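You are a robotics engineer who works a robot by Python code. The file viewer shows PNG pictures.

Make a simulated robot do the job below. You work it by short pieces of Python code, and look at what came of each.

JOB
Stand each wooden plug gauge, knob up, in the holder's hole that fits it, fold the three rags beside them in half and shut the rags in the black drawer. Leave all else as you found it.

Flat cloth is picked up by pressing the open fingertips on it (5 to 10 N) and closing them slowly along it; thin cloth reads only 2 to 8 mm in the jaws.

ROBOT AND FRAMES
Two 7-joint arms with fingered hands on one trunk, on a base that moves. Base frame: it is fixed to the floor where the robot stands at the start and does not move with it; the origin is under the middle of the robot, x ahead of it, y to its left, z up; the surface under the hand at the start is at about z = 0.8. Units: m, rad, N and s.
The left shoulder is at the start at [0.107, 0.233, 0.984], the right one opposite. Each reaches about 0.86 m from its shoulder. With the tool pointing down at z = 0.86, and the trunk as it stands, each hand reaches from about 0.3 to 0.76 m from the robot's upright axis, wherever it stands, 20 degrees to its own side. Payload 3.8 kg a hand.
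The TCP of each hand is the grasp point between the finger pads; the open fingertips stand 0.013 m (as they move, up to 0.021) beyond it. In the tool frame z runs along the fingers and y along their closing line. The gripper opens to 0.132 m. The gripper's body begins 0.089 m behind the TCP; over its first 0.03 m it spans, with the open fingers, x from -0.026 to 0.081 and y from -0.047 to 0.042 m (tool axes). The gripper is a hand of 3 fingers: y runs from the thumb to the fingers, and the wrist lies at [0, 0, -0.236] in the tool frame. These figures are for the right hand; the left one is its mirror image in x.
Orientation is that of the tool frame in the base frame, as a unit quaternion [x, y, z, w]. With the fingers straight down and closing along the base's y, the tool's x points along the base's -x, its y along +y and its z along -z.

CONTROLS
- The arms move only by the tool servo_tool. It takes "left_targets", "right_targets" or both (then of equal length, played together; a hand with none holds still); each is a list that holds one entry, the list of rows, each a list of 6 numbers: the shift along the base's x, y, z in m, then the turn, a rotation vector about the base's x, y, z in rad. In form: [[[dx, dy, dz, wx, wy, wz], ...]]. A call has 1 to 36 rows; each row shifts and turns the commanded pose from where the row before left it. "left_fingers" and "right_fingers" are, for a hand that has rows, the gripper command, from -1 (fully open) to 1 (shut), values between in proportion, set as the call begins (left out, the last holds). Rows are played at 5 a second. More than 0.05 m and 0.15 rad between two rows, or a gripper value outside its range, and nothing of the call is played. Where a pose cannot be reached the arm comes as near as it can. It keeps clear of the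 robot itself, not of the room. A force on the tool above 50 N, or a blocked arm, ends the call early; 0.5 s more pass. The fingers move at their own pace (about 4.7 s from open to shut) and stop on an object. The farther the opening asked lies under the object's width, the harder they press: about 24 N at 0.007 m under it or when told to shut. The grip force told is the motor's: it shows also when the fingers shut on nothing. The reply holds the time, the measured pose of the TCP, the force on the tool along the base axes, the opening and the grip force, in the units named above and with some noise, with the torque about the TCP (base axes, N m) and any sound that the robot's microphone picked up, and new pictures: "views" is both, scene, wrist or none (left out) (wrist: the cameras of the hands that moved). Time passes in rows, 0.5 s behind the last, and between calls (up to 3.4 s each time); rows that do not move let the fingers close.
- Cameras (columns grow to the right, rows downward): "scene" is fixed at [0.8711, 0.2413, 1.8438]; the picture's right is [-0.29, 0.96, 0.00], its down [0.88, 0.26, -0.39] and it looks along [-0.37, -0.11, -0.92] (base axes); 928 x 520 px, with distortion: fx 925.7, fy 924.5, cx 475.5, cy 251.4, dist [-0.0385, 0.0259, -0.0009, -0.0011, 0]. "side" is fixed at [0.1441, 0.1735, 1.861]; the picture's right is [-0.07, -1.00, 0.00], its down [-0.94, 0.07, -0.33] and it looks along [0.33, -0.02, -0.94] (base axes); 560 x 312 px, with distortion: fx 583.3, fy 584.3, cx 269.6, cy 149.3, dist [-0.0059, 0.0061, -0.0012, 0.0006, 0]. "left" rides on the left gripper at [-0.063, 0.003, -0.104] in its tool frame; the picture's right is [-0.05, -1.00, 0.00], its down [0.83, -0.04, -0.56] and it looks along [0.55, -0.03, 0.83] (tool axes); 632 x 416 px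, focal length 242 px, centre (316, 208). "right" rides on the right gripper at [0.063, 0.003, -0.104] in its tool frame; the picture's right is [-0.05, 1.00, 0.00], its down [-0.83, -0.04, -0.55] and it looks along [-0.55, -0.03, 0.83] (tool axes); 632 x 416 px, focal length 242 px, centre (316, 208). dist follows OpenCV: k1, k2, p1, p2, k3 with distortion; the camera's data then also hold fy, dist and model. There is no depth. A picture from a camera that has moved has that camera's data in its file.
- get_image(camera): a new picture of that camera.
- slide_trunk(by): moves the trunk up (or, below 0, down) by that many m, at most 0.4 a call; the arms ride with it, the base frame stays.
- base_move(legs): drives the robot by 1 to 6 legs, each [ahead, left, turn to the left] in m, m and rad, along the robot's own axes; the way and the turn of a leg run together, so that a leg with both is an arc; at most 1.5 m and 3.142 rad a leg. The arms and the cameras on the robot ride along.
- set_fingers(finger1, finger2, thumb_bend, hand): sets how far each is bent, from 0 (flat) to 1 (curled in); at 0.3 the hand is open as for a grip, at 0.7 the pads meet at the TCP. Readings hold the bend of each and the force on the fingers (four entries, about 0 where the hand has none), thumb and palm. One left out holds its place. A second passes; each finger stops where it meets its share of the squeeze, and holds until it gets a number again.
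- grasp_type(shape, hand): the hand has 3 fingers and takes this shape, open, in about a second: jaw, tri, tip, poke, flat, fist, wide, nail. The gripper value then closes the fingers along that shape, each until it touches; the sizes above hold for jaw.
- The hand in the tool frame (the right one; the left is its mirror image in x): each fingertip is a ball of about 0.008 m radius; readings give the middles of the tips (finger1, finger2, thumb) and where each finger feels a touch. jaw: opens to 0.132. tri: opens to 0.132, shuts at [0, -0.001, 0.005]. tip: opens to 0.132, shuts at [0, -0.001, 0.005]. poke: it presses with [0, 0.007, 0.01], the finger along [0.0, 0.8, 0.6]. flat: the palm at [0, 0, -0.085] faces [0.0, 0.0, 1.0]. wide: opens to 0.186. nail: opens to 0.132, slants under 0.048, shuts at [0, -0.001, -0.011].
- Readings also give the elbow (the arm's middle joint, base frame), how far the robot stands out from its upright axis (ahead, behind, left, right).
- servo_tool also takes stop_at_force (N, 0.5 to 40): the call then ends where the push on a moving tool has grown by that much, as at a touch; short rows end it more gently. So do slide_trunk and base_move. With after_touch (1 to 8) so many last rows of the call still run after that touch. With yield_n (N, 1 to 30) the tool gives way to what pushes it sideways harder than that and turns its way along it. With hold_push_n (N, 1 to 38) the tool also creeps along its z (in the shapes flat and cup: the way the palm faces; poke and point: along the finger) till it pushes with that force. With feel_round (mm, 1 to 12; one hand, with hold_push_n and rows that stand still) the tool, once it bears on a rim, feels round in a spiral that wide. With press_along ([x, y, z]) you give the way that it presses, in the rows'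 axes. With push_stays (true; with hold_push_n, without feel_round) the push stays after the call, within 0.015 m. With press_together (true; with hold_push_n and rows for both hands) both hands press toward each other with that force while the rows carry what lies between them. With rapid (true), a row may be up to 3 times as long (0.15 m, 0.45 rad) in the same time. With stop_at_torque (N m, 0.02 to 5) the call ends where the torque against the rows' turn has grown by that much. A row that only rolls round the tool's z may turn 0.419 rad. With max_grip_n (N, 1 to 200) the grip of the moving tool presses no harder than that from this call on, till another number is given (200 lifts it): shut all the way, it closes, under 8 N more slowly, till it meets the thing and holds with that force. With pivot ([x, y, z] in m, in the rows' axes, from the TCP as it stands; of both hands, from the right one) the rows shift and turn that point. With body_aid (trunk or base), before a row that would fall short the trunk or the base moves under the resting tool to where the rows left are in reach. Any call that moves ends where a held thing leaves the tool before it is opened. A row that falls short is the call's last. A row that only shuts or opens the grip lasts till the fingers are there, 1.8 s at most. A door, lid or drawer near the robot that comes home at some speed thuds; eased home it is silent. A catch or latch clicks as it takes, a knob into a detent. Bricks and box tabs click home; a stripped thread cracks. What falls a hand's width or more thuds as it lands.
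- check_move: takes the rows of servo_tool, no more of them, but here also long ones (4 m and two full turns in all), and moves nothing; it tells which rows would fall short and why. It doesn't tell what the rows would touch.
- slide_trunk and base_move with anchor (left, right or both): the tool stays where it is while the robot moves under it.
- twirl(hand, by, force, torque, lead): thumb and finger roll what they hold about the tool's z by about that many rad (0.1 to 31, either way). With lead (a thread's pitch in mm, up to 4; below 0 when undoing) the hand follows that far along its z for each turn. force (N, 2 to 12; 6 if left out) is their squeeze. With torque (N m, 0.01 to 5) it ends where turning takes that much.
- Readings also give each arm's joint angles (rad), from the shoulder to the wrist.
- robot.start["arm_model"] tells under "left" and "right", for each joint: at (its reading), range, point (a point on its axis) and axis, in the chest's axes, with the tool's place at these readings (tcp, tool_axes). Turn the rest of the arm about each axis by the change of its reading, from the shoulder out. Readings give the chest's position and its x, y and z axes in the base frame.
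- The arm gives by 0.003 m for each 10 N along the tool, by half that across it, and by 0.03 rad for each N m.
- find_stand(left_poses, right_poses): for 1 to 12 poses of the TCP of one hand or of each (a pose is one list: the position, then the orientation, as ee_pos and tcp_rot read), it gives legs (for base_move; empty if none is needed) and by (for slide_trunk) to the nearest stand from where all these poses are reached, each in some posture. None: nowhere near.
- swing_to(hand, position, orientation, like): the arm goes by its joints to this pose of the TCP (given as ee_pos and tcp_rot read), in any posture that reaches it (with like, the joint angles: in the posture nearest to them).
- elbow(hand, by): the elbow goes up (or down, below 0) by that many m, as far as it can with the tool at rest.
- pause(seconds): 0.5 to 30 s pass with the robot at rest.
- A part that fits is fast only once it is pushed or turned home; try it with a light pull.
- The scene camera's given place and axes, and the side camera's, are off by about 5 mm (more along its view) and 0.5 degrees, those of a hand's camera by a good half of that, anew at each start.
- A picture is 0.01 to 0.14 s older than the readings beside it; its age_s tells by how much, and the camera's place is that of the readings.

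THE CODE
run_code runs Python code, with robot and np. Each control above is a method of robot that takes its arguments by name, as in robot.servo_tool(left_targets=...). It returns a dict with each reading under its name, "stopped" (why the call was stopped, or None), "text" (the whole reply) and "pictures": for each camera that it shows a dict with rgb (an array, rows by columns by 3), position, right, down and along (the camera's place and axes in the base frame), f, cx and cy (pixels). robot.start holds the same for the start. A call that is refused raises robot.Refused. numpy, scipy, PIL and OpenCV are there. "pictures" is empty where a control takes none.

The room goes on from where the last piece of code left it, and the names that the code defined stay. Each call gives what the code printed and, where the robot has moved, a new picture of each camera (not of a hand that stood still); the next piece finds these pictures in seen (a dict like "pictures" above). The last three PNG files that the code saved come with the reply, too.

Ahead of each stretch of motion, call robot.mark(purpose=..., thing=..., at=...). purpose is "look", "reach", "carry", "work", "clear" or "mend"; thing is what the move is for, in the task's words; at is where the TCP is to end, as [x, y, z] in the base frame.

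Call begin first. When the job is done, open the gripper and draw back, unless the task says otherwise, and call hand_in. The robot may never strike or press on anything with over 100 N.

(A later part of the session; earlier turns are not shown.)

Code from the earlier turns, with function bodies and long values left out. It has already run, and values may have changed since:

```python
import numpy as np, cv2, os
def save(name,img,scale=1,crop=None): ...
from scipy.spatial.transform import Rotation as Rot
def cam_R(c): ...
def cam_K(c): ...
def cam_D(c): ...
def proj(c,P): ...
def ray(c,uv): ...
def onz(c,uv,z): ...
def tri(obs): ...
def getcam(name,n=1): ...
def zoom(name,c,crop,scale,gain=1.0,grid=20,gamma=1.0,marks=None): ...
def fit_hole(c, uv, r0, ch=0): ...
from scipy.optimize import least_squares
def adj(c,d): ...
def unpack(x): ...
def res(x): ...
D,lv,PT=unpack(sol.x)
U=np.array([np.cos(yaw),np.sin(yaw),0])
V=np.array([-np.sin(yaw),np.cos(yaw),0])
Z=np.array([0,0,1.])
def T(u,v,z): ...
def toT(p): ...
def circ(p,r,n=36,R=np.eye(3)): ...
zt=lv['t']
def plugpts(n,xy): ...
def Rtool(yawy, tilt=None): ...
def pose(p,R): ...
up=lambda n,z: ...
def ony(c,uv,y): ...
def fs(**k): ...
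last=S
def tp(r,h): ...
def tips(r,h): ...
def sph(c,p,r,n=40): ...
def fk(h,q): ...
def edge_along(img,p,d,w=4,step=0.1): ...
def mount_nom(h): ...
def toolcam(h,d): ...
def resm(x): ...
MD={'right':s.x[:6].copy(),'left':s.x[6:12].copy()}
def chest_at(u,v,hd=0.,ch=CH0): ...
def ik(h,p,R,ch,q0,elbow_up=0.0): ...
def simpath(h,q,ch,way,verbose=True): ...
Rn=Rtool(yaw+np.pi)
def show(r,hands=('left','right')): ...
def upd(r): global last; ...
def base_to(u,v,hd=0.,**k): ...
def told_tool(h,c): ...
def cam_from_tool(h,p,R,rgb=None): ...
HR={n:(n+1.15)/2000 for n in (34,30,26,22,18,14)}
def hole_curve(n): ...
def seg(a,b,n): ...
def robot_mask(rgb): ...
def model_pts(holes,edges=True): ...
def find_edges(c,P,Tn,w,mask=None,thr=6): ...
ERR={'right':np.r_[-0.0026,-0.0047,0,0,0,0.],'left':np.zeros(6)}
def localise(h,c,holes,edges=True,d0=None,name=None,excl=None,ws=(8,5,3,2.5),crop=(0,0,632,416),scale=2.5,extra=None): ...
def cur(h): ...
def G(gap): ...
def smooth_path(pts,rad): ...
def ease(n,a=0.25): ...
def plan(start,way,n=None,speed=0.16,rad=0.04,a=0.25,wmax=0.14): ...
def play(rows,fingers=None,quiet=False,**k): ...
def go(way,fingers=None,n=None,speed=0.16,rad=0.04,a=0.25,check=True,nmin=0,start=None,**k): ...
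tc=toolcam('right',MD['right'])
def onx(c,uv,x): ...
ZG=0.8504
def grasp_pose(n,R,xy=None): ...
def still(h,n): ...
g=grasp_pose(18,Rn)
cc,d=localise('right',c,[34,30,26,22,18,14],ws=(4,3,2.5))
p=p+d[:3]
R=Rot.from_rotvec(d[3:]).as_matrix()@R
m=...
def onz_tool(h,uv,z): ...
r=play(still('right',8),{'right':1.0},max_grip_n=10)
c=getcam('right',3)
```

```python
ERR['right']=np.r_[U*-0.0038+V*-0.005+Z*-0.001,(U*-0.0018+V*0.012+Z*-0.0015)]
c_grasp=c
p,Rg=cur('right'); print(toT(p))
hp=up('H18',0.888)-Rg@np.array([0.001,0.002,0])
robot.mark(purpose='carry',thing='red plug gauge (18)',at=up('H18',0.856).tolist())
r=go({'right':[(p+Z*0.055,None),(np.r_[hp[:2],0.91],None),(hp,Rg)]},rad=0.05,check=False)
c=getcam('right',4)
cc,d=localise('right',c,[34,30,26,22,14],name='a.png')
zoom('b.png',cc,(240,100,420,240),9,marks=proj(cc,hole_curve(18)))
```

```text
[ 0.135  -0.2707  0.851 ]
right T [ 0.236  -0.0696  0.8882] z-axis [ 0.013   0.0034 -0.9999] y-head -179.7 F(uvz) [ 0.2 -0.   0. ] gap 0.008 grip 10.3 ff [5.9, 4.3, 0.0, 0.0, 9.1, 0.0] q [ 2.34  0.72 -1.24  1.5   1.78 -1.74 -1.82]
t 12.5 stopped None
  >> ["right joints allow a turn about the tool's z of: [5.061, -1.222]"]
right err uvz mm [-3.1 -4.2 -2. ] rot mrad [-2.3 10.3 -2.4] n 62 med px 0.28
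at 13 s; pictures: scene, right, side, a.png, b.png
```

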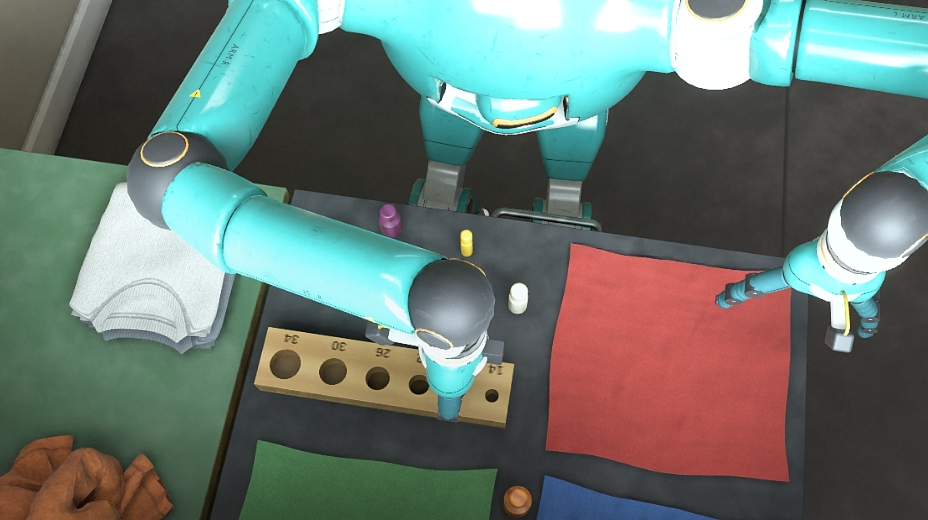

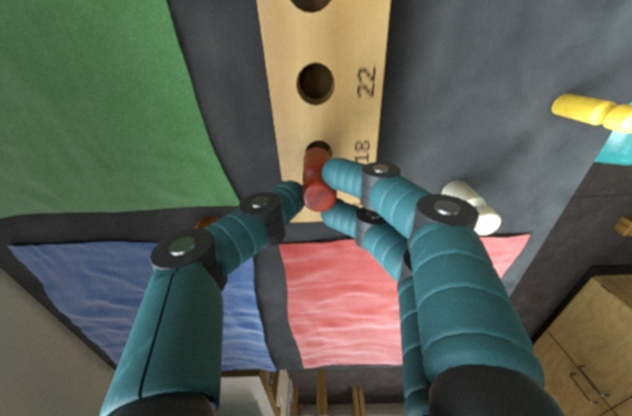

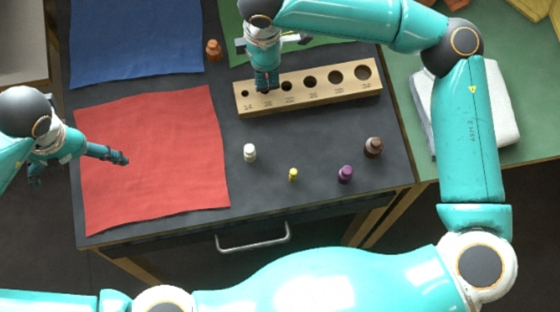

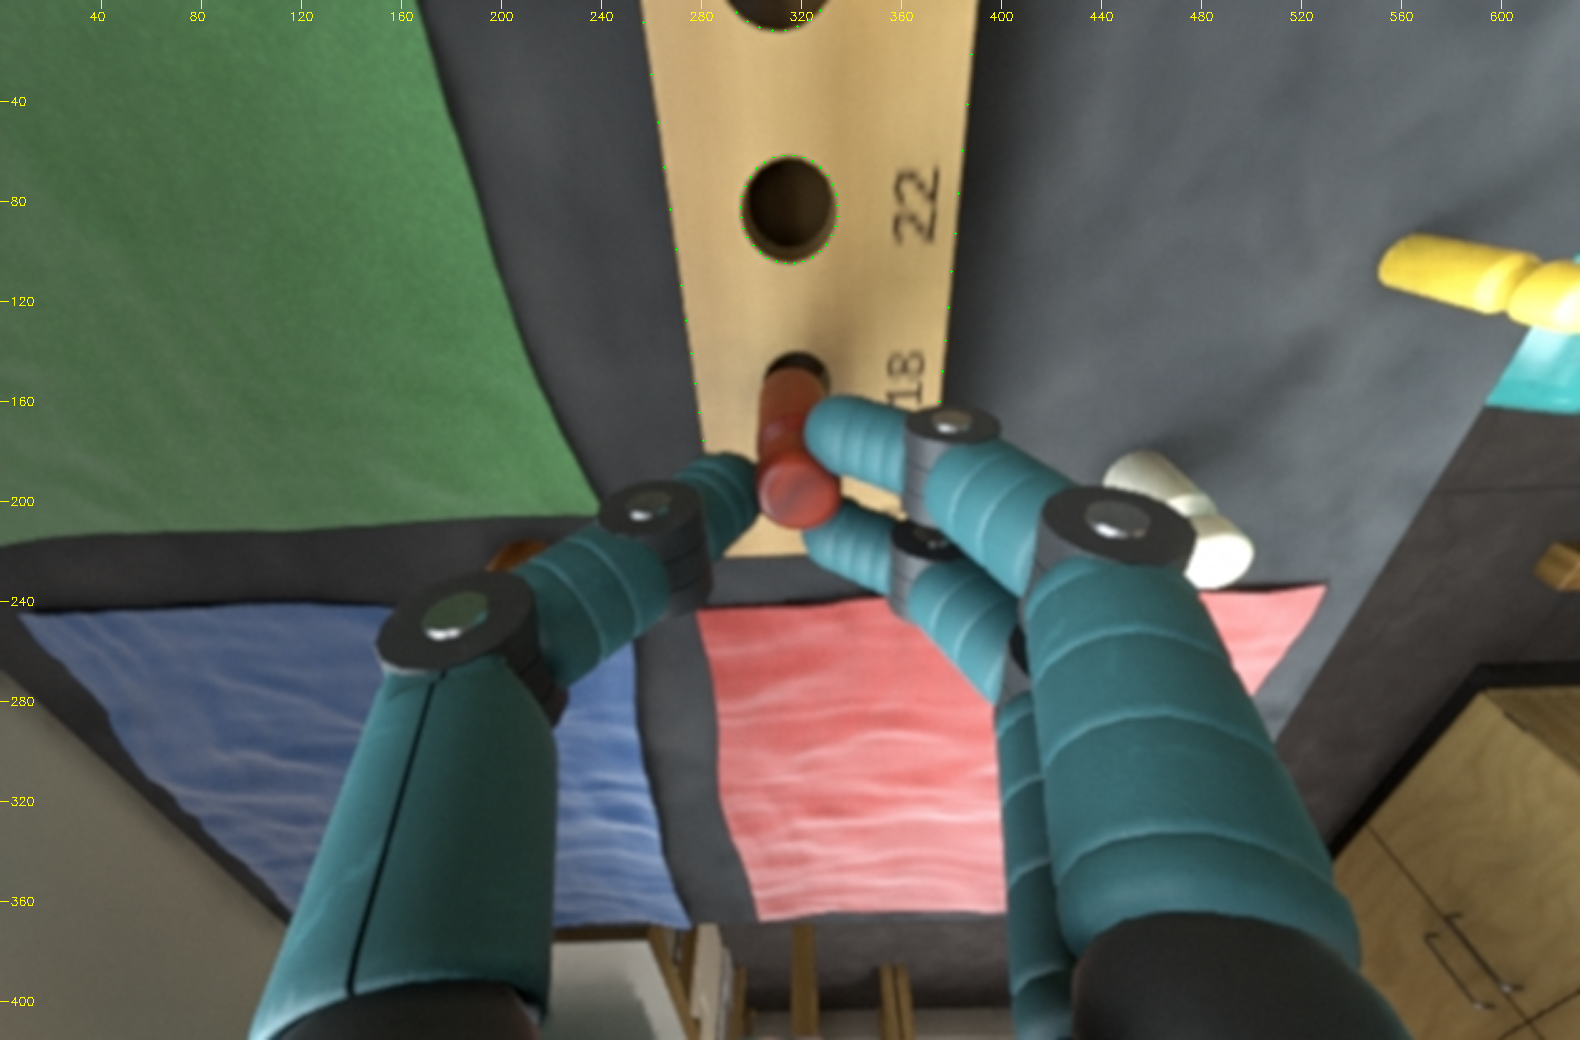

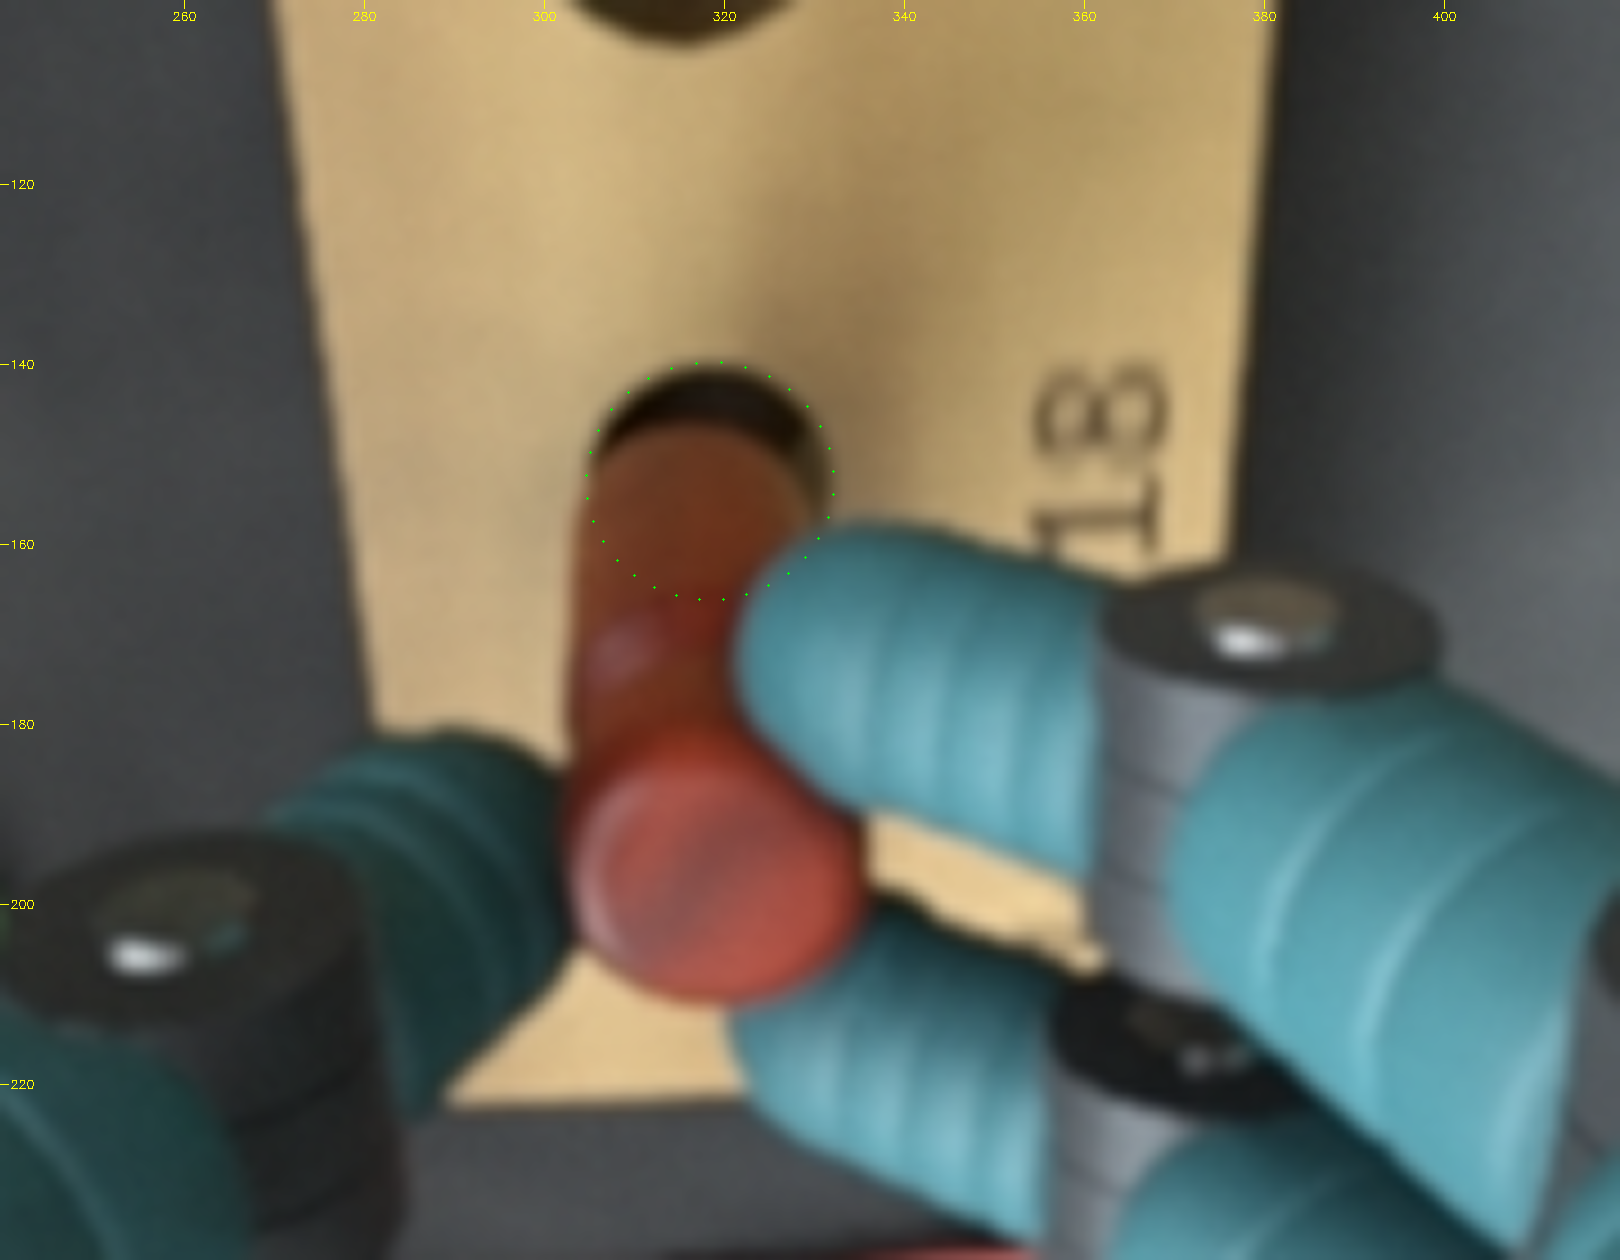

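```python
KN={34:0.0088,30:0.0088,26:0.0088,22:0.0088,18:0.0088,14:0.007}
def plug_model(n,b,t,campos):
    # b: bottom centre, t: top centre (any frame). returns silhouette pts, tangents
    ax=(t-b)/np.linalg.norm(t-b); e1=campos-b; e1=e1-ax*(e1@ax); dist=np.linalg.norm(e1); e1/=dist; e2=np.cross(ax,e1); r=n/2000
    P=[];Tn=[];Gp=[]
    am=np.arccos(r/dist)
    for a in np.linspace(-am,am,15):
        P.append(b+ax*0.0003+r*(np.cos(a)*e1+np.sin(a)*e2)); Tn.append((-np.sin(a)*e1+np.cos(a)*e2)*0.003); Gp.append('b')
    for s in(-1,1):
        for hh in np.linspace(0.004,0.028,6):
            P.append(b+ax*hh+r*(np.cos(am)*e1+s*np.sin(am)*e2)); Tn.append(ax*0.003); Gp.append('s')
    for a in np.linspace(am,2*np.pi-am,15):
        P.append(t-ax*0.0012+KN[n]*(np.cos(a)*e1+np.sin(a)*e2)); Tn.append((-np.sin(a)*e1+np.cos(a)*e2)*0.003); Gp.append('t')
    return np.array(P),np.array(Tn),np.array(Gp)
def tight_mask(rgb):
    hsv=cv2.cvtColor(rgb,cv2.COLOR_RGB2HSV); m=((hsv[...,0]>80)&(hsv[...,0]<100)&(hsv[...,1]>50)).astype(np.uint8)
    return cv2.morphologyEx(m,cv2.MORPH_OPEN,np.ones((3,3),np.uint8))
def fit_plug(n,c,b0,t0,name=None,ws=(4,3,2.5),crop=(260,110,380,230),scale=10,extra=None,sig=0.002):
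    # c: camera in the frame of b0,t0; only the x,y of both ends are fitted
    x=np.r_[b0[:2],t0[:2]]; x0=x.copy(); mk=lambda x:plug_model(n,np.r_[x[:2],b0[2]],np.r_[x[2:],t0[2]],c['position'])
    tm=cv2.erode(tight_mask(c['rgb']),np.ones((3,3),np.uint8))>0; tm2=cv2.dilate(tight_mask(c['rgb']),np.ones((7,7),np.uint8))>0
    for w in ws:
        P,Tn,Gp=mk(x); e,nrm,ok=find_edges(c,P,Tn,w,None,thr=5); uv=proj(c,P).round().astype(int)
        uv[:,0]=np.clip(uv[:,0],0,tm.shape[1]-1); uv[:,1]=np.clip(uv[:,1],0,tm.shape[0]-1)
        ok&=np.where(Gp=='t',True,~tm2[uv[:,1],uv[:,0]])
        f=lambda x:np.r_[((proj(c,mk(x)[0][ok])-e[ok])*nrm[ok]).sum(1)/(w/5),(x-x0)/sig]
        x=least_squares(f,x,loss='cauchy',x_scale=0.001).x
    if name: zoom(name,c,crop,scale,gamma=0.75,marks=np.vstack([proj(c,mk(x)[0][ok])]+([] if extra is None else [extra])))
    return np.r_[x[:2],b0[2]],np.r_[x[2:],t0[2]]
def true_pose(h,c,d):
    p,R=told_tool(h,c); return p+d[:3],Rot.from_rotvec(d[3:]).as_matrix()@R
UVZ=np.c_[U,V,Z]
tc=dict(toolcam('right',MD['right']),rgb=c['rgb'])
b,t=fit_plug(18,tc,np.array([0.001,0.002,0.0497]),np.array([0.002,0.0025,-0.0005]),'b.png',extra=proj(cc,hole_curve(18)))
print(b,t)
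p,R=true_pose('right',c,d); bw,tw=p+R@b,p+R@t
print('bottom-hole mm',(bw-PT['H18'])@UVZ*1000,'top-hole',(tw-PT['H18'])@UVZ*1000)
```

```text
[0.0005 0.0018 0.0497] [ 0.0007  0.003  -0.0005]
bottom-hole mm [1.3226 1.2576 7.8301] top-hole [ 0.1042  0.9417 58.0277]
at 13 s; pictures: b.png
```

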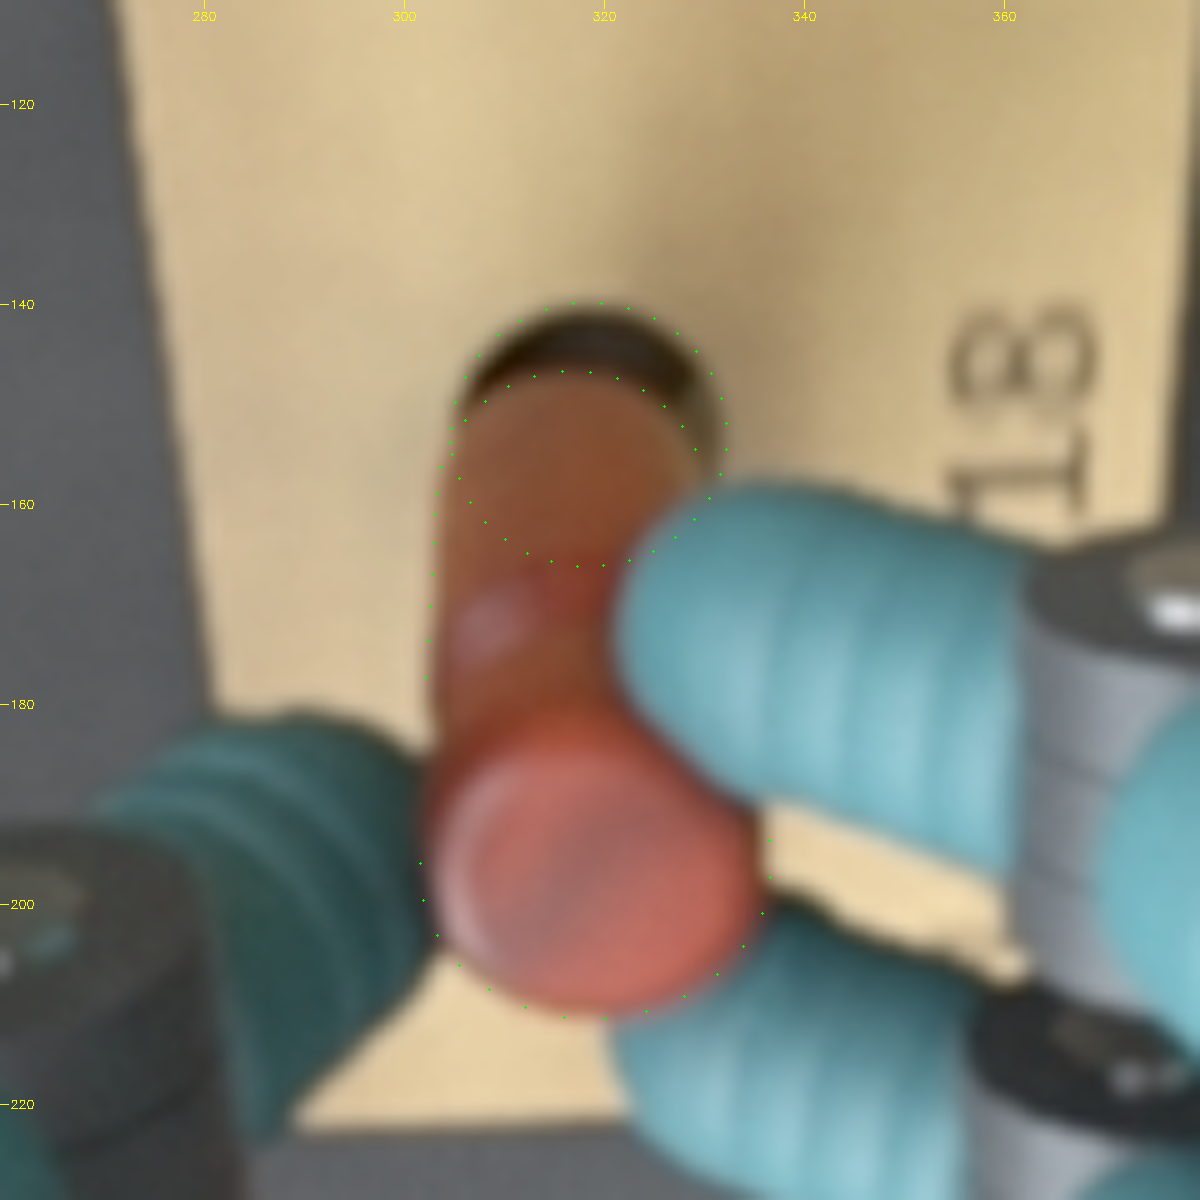

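```python
def insert(h,n,p,R,b,t,depth=0.027,force=4,bias=(0,0)):
    ax=R@(t-b); ax/=np.linalg.norm(ax); w=np.cross(ax,Z); R1=Rot.from_rotvec(w).as_matrix()@R
    hole=PT['H%d'%n]+U*bias[0]+V*bias[1]; hgt=(p+R@b-hole)[2]
    p1=hole+Z*min(0.004,hgt)-R1@b
    rows=[np.r_[(p1-p)/2,w/2]]*2
    k=int(np.ceil((depth+min(0.004,hgt))/0.004))
    rows+=[np.r_[0,0,-(depth+min(0.004,hgt))/k,0,0,0]]*k
    z0=last[h+'_ee_pos'][2]
    r=play({h:np.array(rows)},stop_at_force=force)
    print('foot below the rim, mm',round((z0-r[h+'_ee_pos'][2]-hgt)*1000,1)); return r
ERR['right']=d
r=insert('right',18,p,R,b,t)
c=getcam('right',3); zoom('b.png',c,(240,100,420,240),8,gamma=0.8)
```

```text
right T [ 0.2354 -0.0699  0.8583] z-axis [-0.0075 -0.0066 -0.9999] y-head -179.7 F(uvz) [ 0.4 -0.1  0.5] gap 0.0083 grip 9.5 ff [7.0, 4.2, 0.0, 0.1, 9.7, 0.1] q [ 2.28  0.71 -1.25  1.51  1.76 -1.71 -1.82]
t 15.2 stopped stopped in row 10 (right hand): the force on the tool changed by as much as was asked; the commanded pose now lies on the row's line, as far along as the tool got
  >> ["right joints allow a turn about the tool's z of: [4.887, -1.047]", "stopped in row 10 (right hand): the force on the tool changed by as much as was asked; the commanded pose now lies on the row's line, as far along as the tool got"]
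foot below the rim, mm 22.1
at 15 s; pictures: scene, right, side, b.png
```

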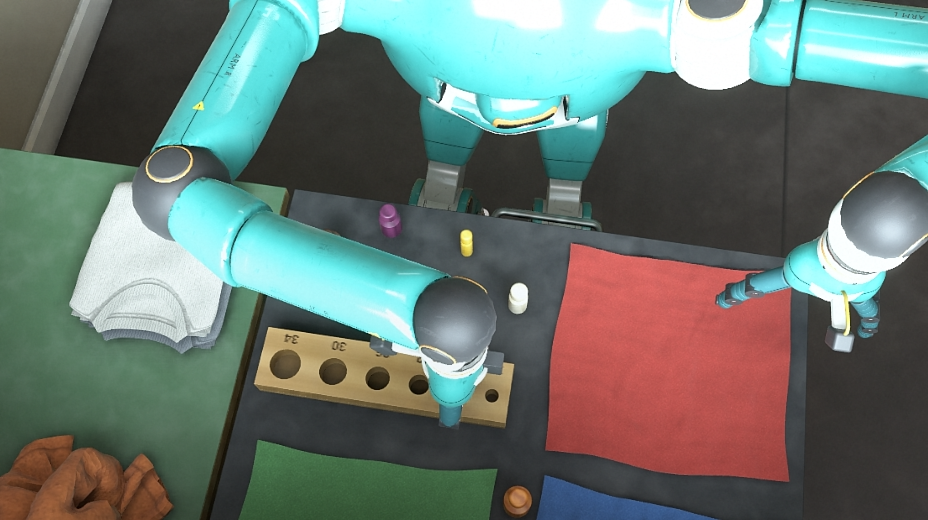

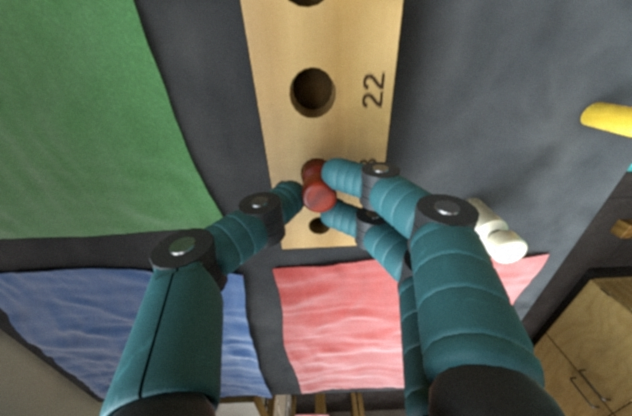

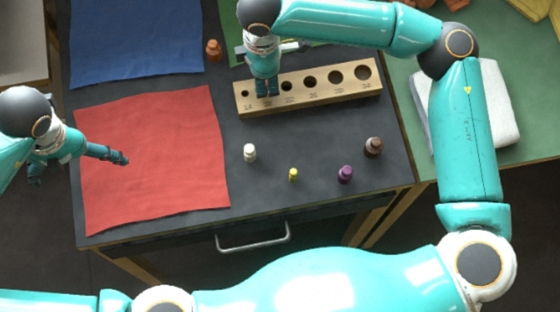

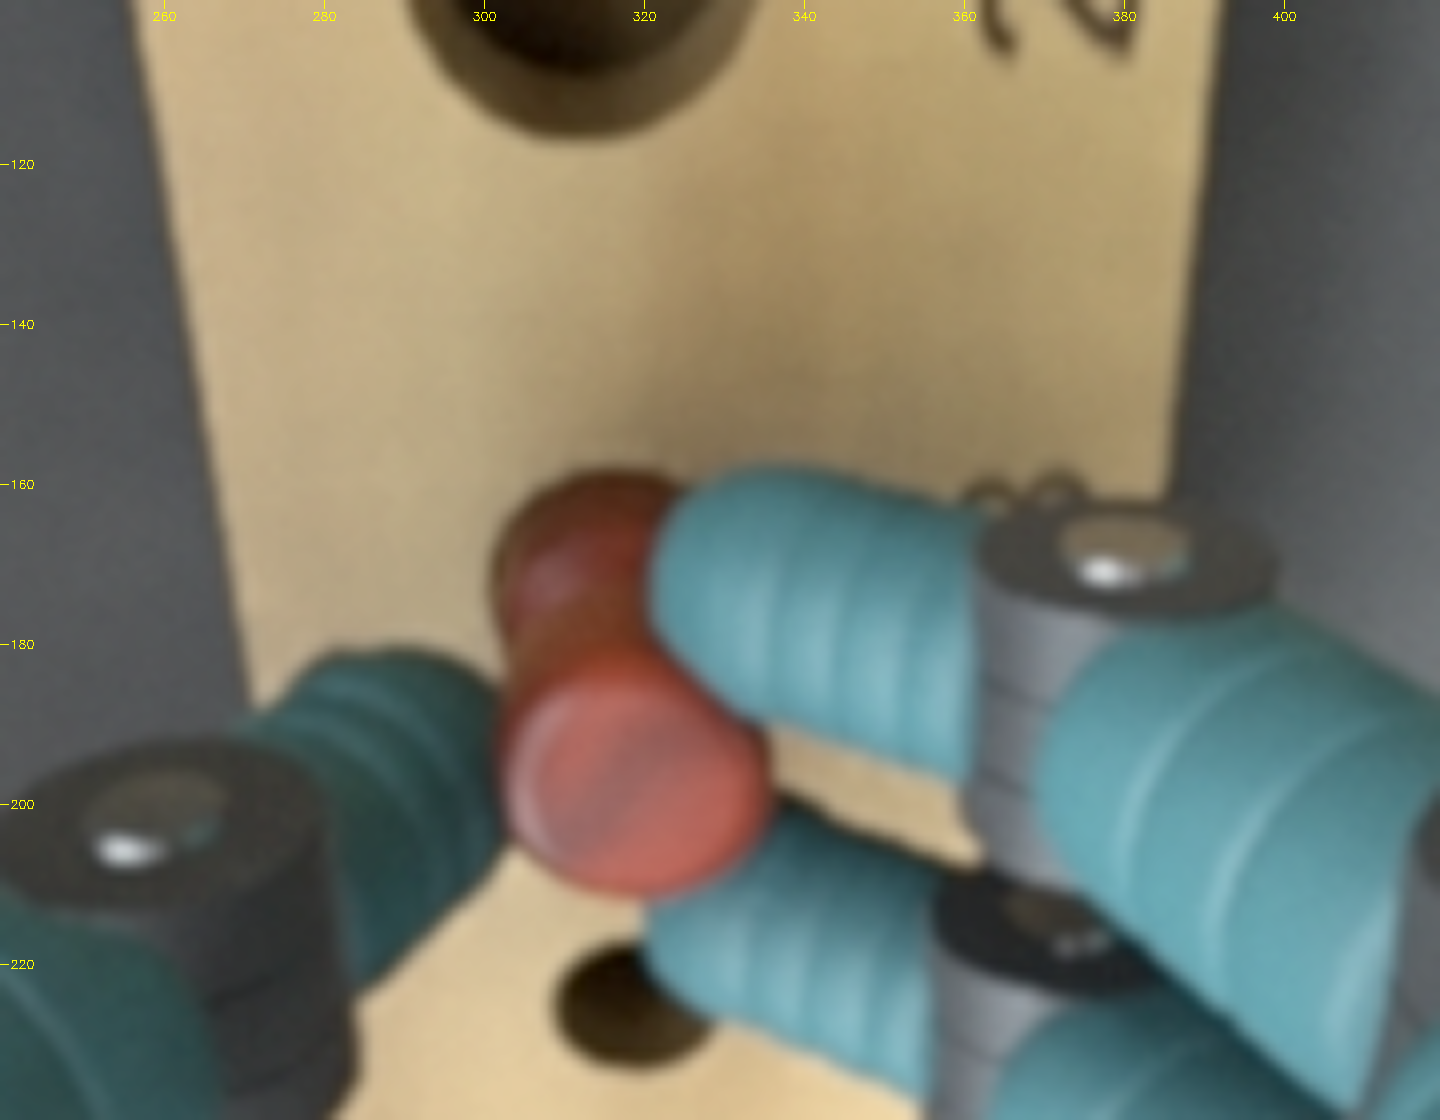

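```python
cc,d=localise('right',c,[26,22,14])
for dep in (0.02,0.022,0.024): print(dep,proj(cc,PT['H22']+V*HR[22]-Z*dep))
def release_and_go(h,way,gap=0.040,nstill=4,**k):
    st=cur(h); way=[(st[0]+Z*0.045,None)]+way
    rows=np.vstack([np.zeros((nstill,6)),plan(st,way,None,k.pop('speed',0.16),k.pop('rad',0.03))])
    return rows
robot.mark(purpose='clear',thing='red plug gauge (18)',at=up('H18',0.90).tolist())
r=play(still('right',2),{'right':G(0.040)})
Rr=Rot.from_rotvec(V*0.005).as_matrix()@Rn
g=grasp_pose(26,Rn); p,R=cur('right')
robot.mark(purpose='reach',thing='purple plug gauge (26)',at=g.tolist())
r=go({'right':[(p+Z*0.047,None),(np.r_[g[:2],0.90],Rr),(g,Rr)]},rad=0.03,check=False)
c=getcam('right',4)
cc,d=localise('right',c,[34,30,26,22,14],name='a.png')
b,t=fit_plug(26,cc,up('p26',zt),up('p26',0.8515),'b.png')
p,R=true_pose('right',c,d); print('plug in tool',R.T@(b-p),R.T@(t-p),(t-PT['p26'])@UVZ)
```

```text
right err uvz mm [-3.2 -4.4 -1.7] rot mrad [-0.6  8.9 -3. ] n 71 med px 0.37
0.02 [[313.3098 109.7154]]
0.022 [[313.2823 109.0256]]
0.024 [[313.2555 108.3514]]
right T [ 0.2355 -0.071   0.8583] z-axis [-0.0075 -0.0066 -0.9999] y-head -179.7 F(uvz) [ 0.2  0.1 -0.1] gap 0.0397 grip 0.1 ff [0.0, 0.0, 0.0, 0.0, 0.0, 0.1] q [ 2.28  0.71 -1.25  1.51  1.76 -1.71 -1.82]
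t 16.8 stopped None
  >> ["right joints allow a turn about the tool's z of: [4.887, -1.047]"]
right T [ 0.0384 -0.1867  0.8518] z-axis [ 0.0075  0.0066 -1.    ] y-head 179.9 F(uvz) [ 0.5 -0.2  0.1] gap 0.0397 grip 0.0 ff [0.0, 0.0, 0.0, 0.0, 0.0, 0.0] q [ 2.24  1.16 -1.1   2.45  1.96 -1.61 -1.31]
t 19.6 stopped None
  >> ["right joints allow a turn about the tool's z of: [4.538, -1.745]"]
right err uvz mm [-3.2 -5.7 -1.1] rot mrad [-2.2 11.   4.9] n 79 med px 0.36
plug in tool [-0.0005  0.0012  0.0501] [-0.0011  0.0002 -0.0001] [ 0.0014 -0.0003  0.    ]
at 20 s; pictures: scene, right, side, a.png, b.png
```

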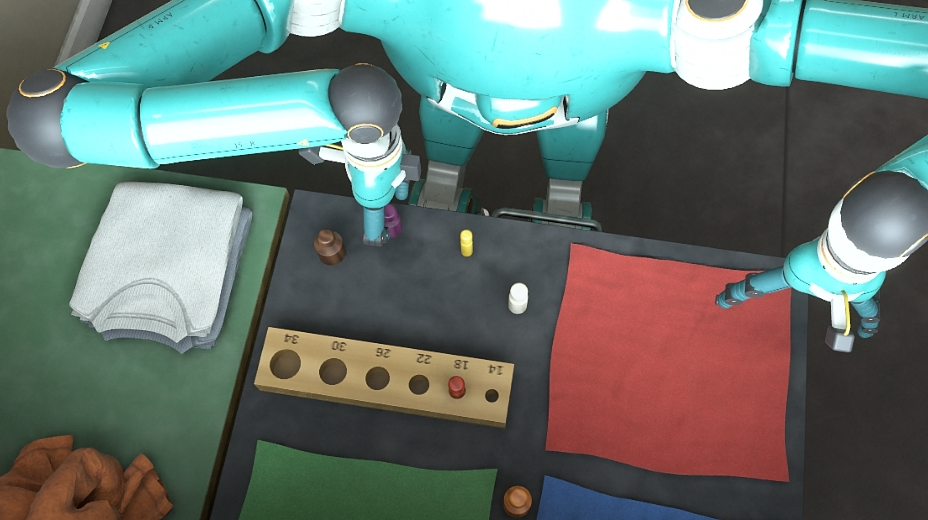

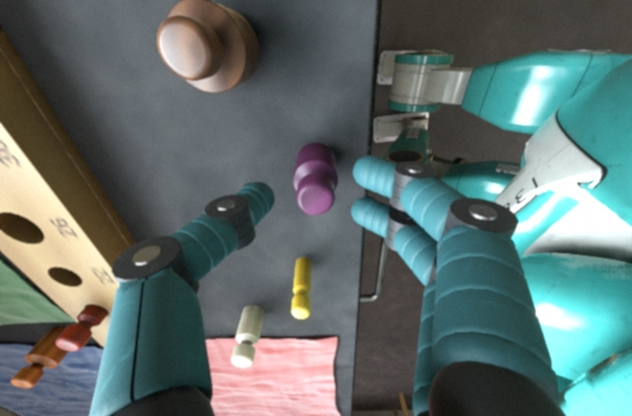

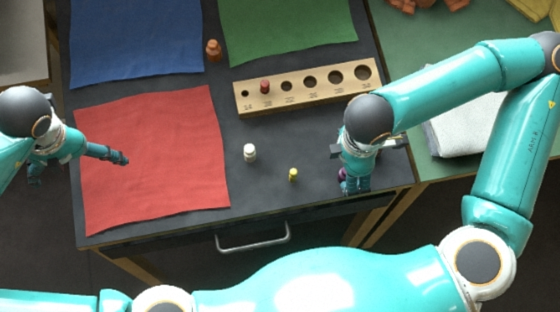

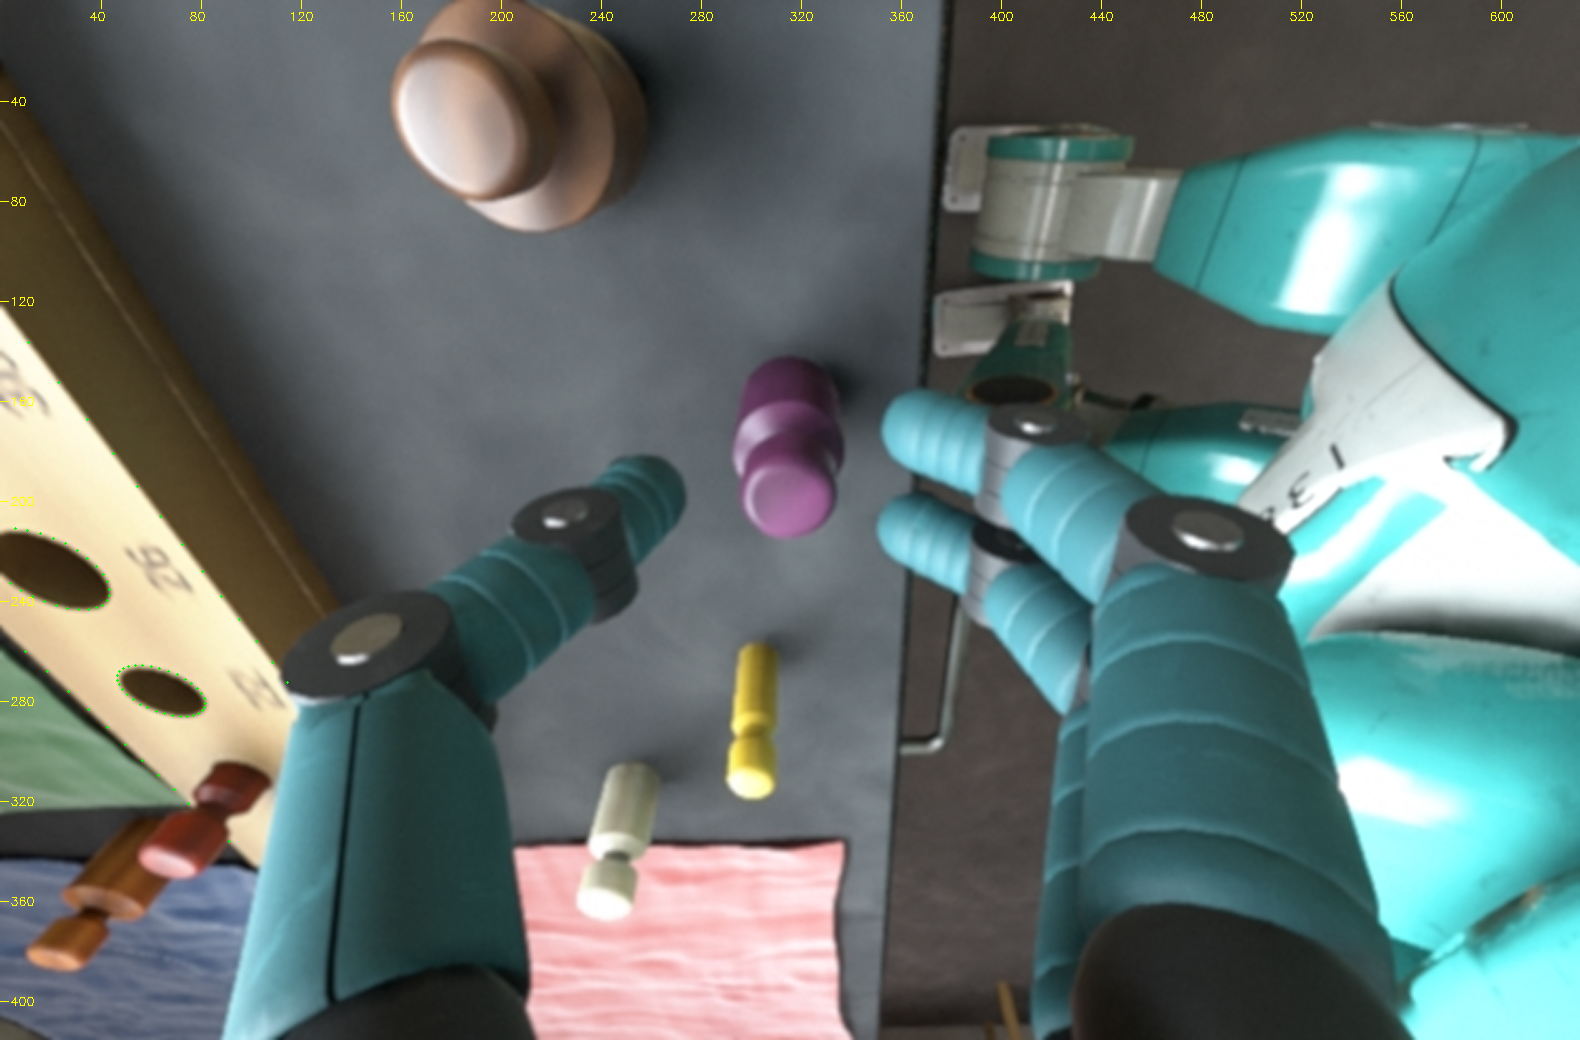

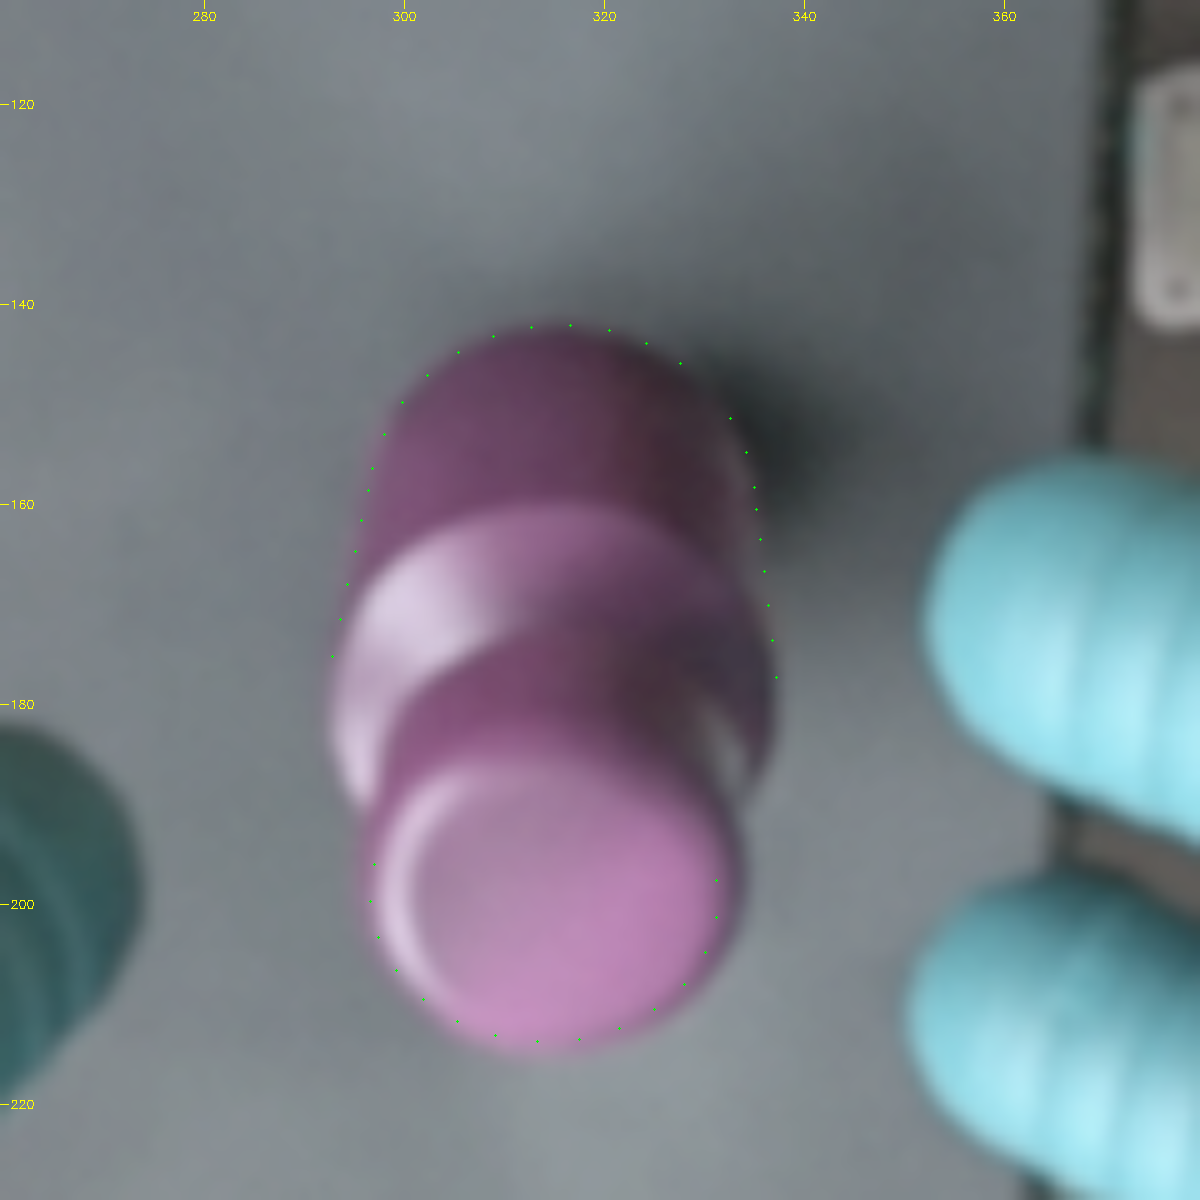

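```python
KN[26]=0.0097
def close_on(h,n,b_tool,R,ytar=0.0025,grip=10):
    sh=R@np.array([b_tool[0],b_tool[1]-ytar,0]); sh[2]=0
    rows=np.zeros((7,6)); rows[0,:3]=sh
    return play({h:rows},{h:1.0},max_grip_n=grip)
def carry(h,n,Rg=None,zt_=0.915,holes=None,name='b.png'):
    p,R=cur(h); Rg=R if Rg is None else Rg
    hp=up('H%d'%n,0.8885)-Rg@np.array([0.0,0.0025,0])
    r=go({h:[(np.r_[p[:2],zt_],None),(np.r_[hp[:2],zt_],None),(hp,Rg)]},rad=0.04,check=False)
    return r
def look_held(h,n,holes,b0=(0,0.002,0.05),t0=(0,0.0025,0)):
    c=getcam(h,4); cc,d=localise(h,c,holes,name='a.png')
    tc=dict(toolcam(h,MD[h]),rgb=c['rgb'])
    b,t=fit_plug(n,tc,np.array(b0),np.array(t0),'b.png',extra=proj(cc,hole_curve(n)))
    p,R=true_pose(h,c,d); bw,tw=p+R@b,p+R@t
    print('in tool',b,t,'bottom-hole mm',(bw-PT['H%d'%n])@UVZ*1000,'top-hole',(tw-PT['H%d'%n])@UVZ*1000)
    return p,R,b,t,d
r=close_on('right',26,[-0.0005,0.001],R)
print(r['right_fingertips'])
if r['right_finger_force']>6 and r['right_finger_gap']>0.005:
    robot.mark(purpose='carry',thing='purple plug gauge (26)',at=up('H26',0.857).tolist())
    carry('right',26)
    p,R,b,t,d=look_held('right',26,[34,30,22,14])
```

```text
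right T [ 0.04   -0.1863  0.8522] z-axis [ 0.0077  0.0094 -0.9999] y-head 179.9 F(uvz) [ 0.2 -0.3  0.1] gap 0.0112 grip 10.4 ff [4.6, 4.5, 0.0, 0.1, 8.2, 0.0] q [ 2.24  1.16 -1.1   2.44  1.96 -1.61 -1.32]
t 21.4 stopped None
  >> ["right joints allow a turn about the tool's z of: [4.538, -1.745]"]
[[0.0114, 0.0123, 0.0053], [-0.0117, 0.0154, 0.0044], [-0.0002, -0.013, 0.0038]]
right T [ 0.2352 -0.1613  0.8897] z-axis [ 0.0032  0.0055 -1.    ] y-head 179.9 F(uvz) [ 0.1 -0.2 -0.2] gap 0.0106 grip 6.9 ff [3.6, 4.9, 0.0, 0.0, 5.7, 0.0] q [ 2.29  0.98 -1.24  1.67  1.83 -1.74 -1.9 ]
t 23.9 stopped None
  >> ["right joints allow a turn about the tool's z of: [5.236, -1.047]"]
right err uvz mm [-5.7 -4.6 -1.4] rot mrad [ -4.1 -20.1   0.2] n 110 med px 0.32
in tool [-0.0001  0.0017  0.05  ] [-0.0023  0.0034  0.    ] bottom-hole mm [-1.0532  0.2306  9.6934] top-hole [-3.817   2.3747 59.6496]
at 24 s; pictures: scene, right, side, a.png, b.png
```

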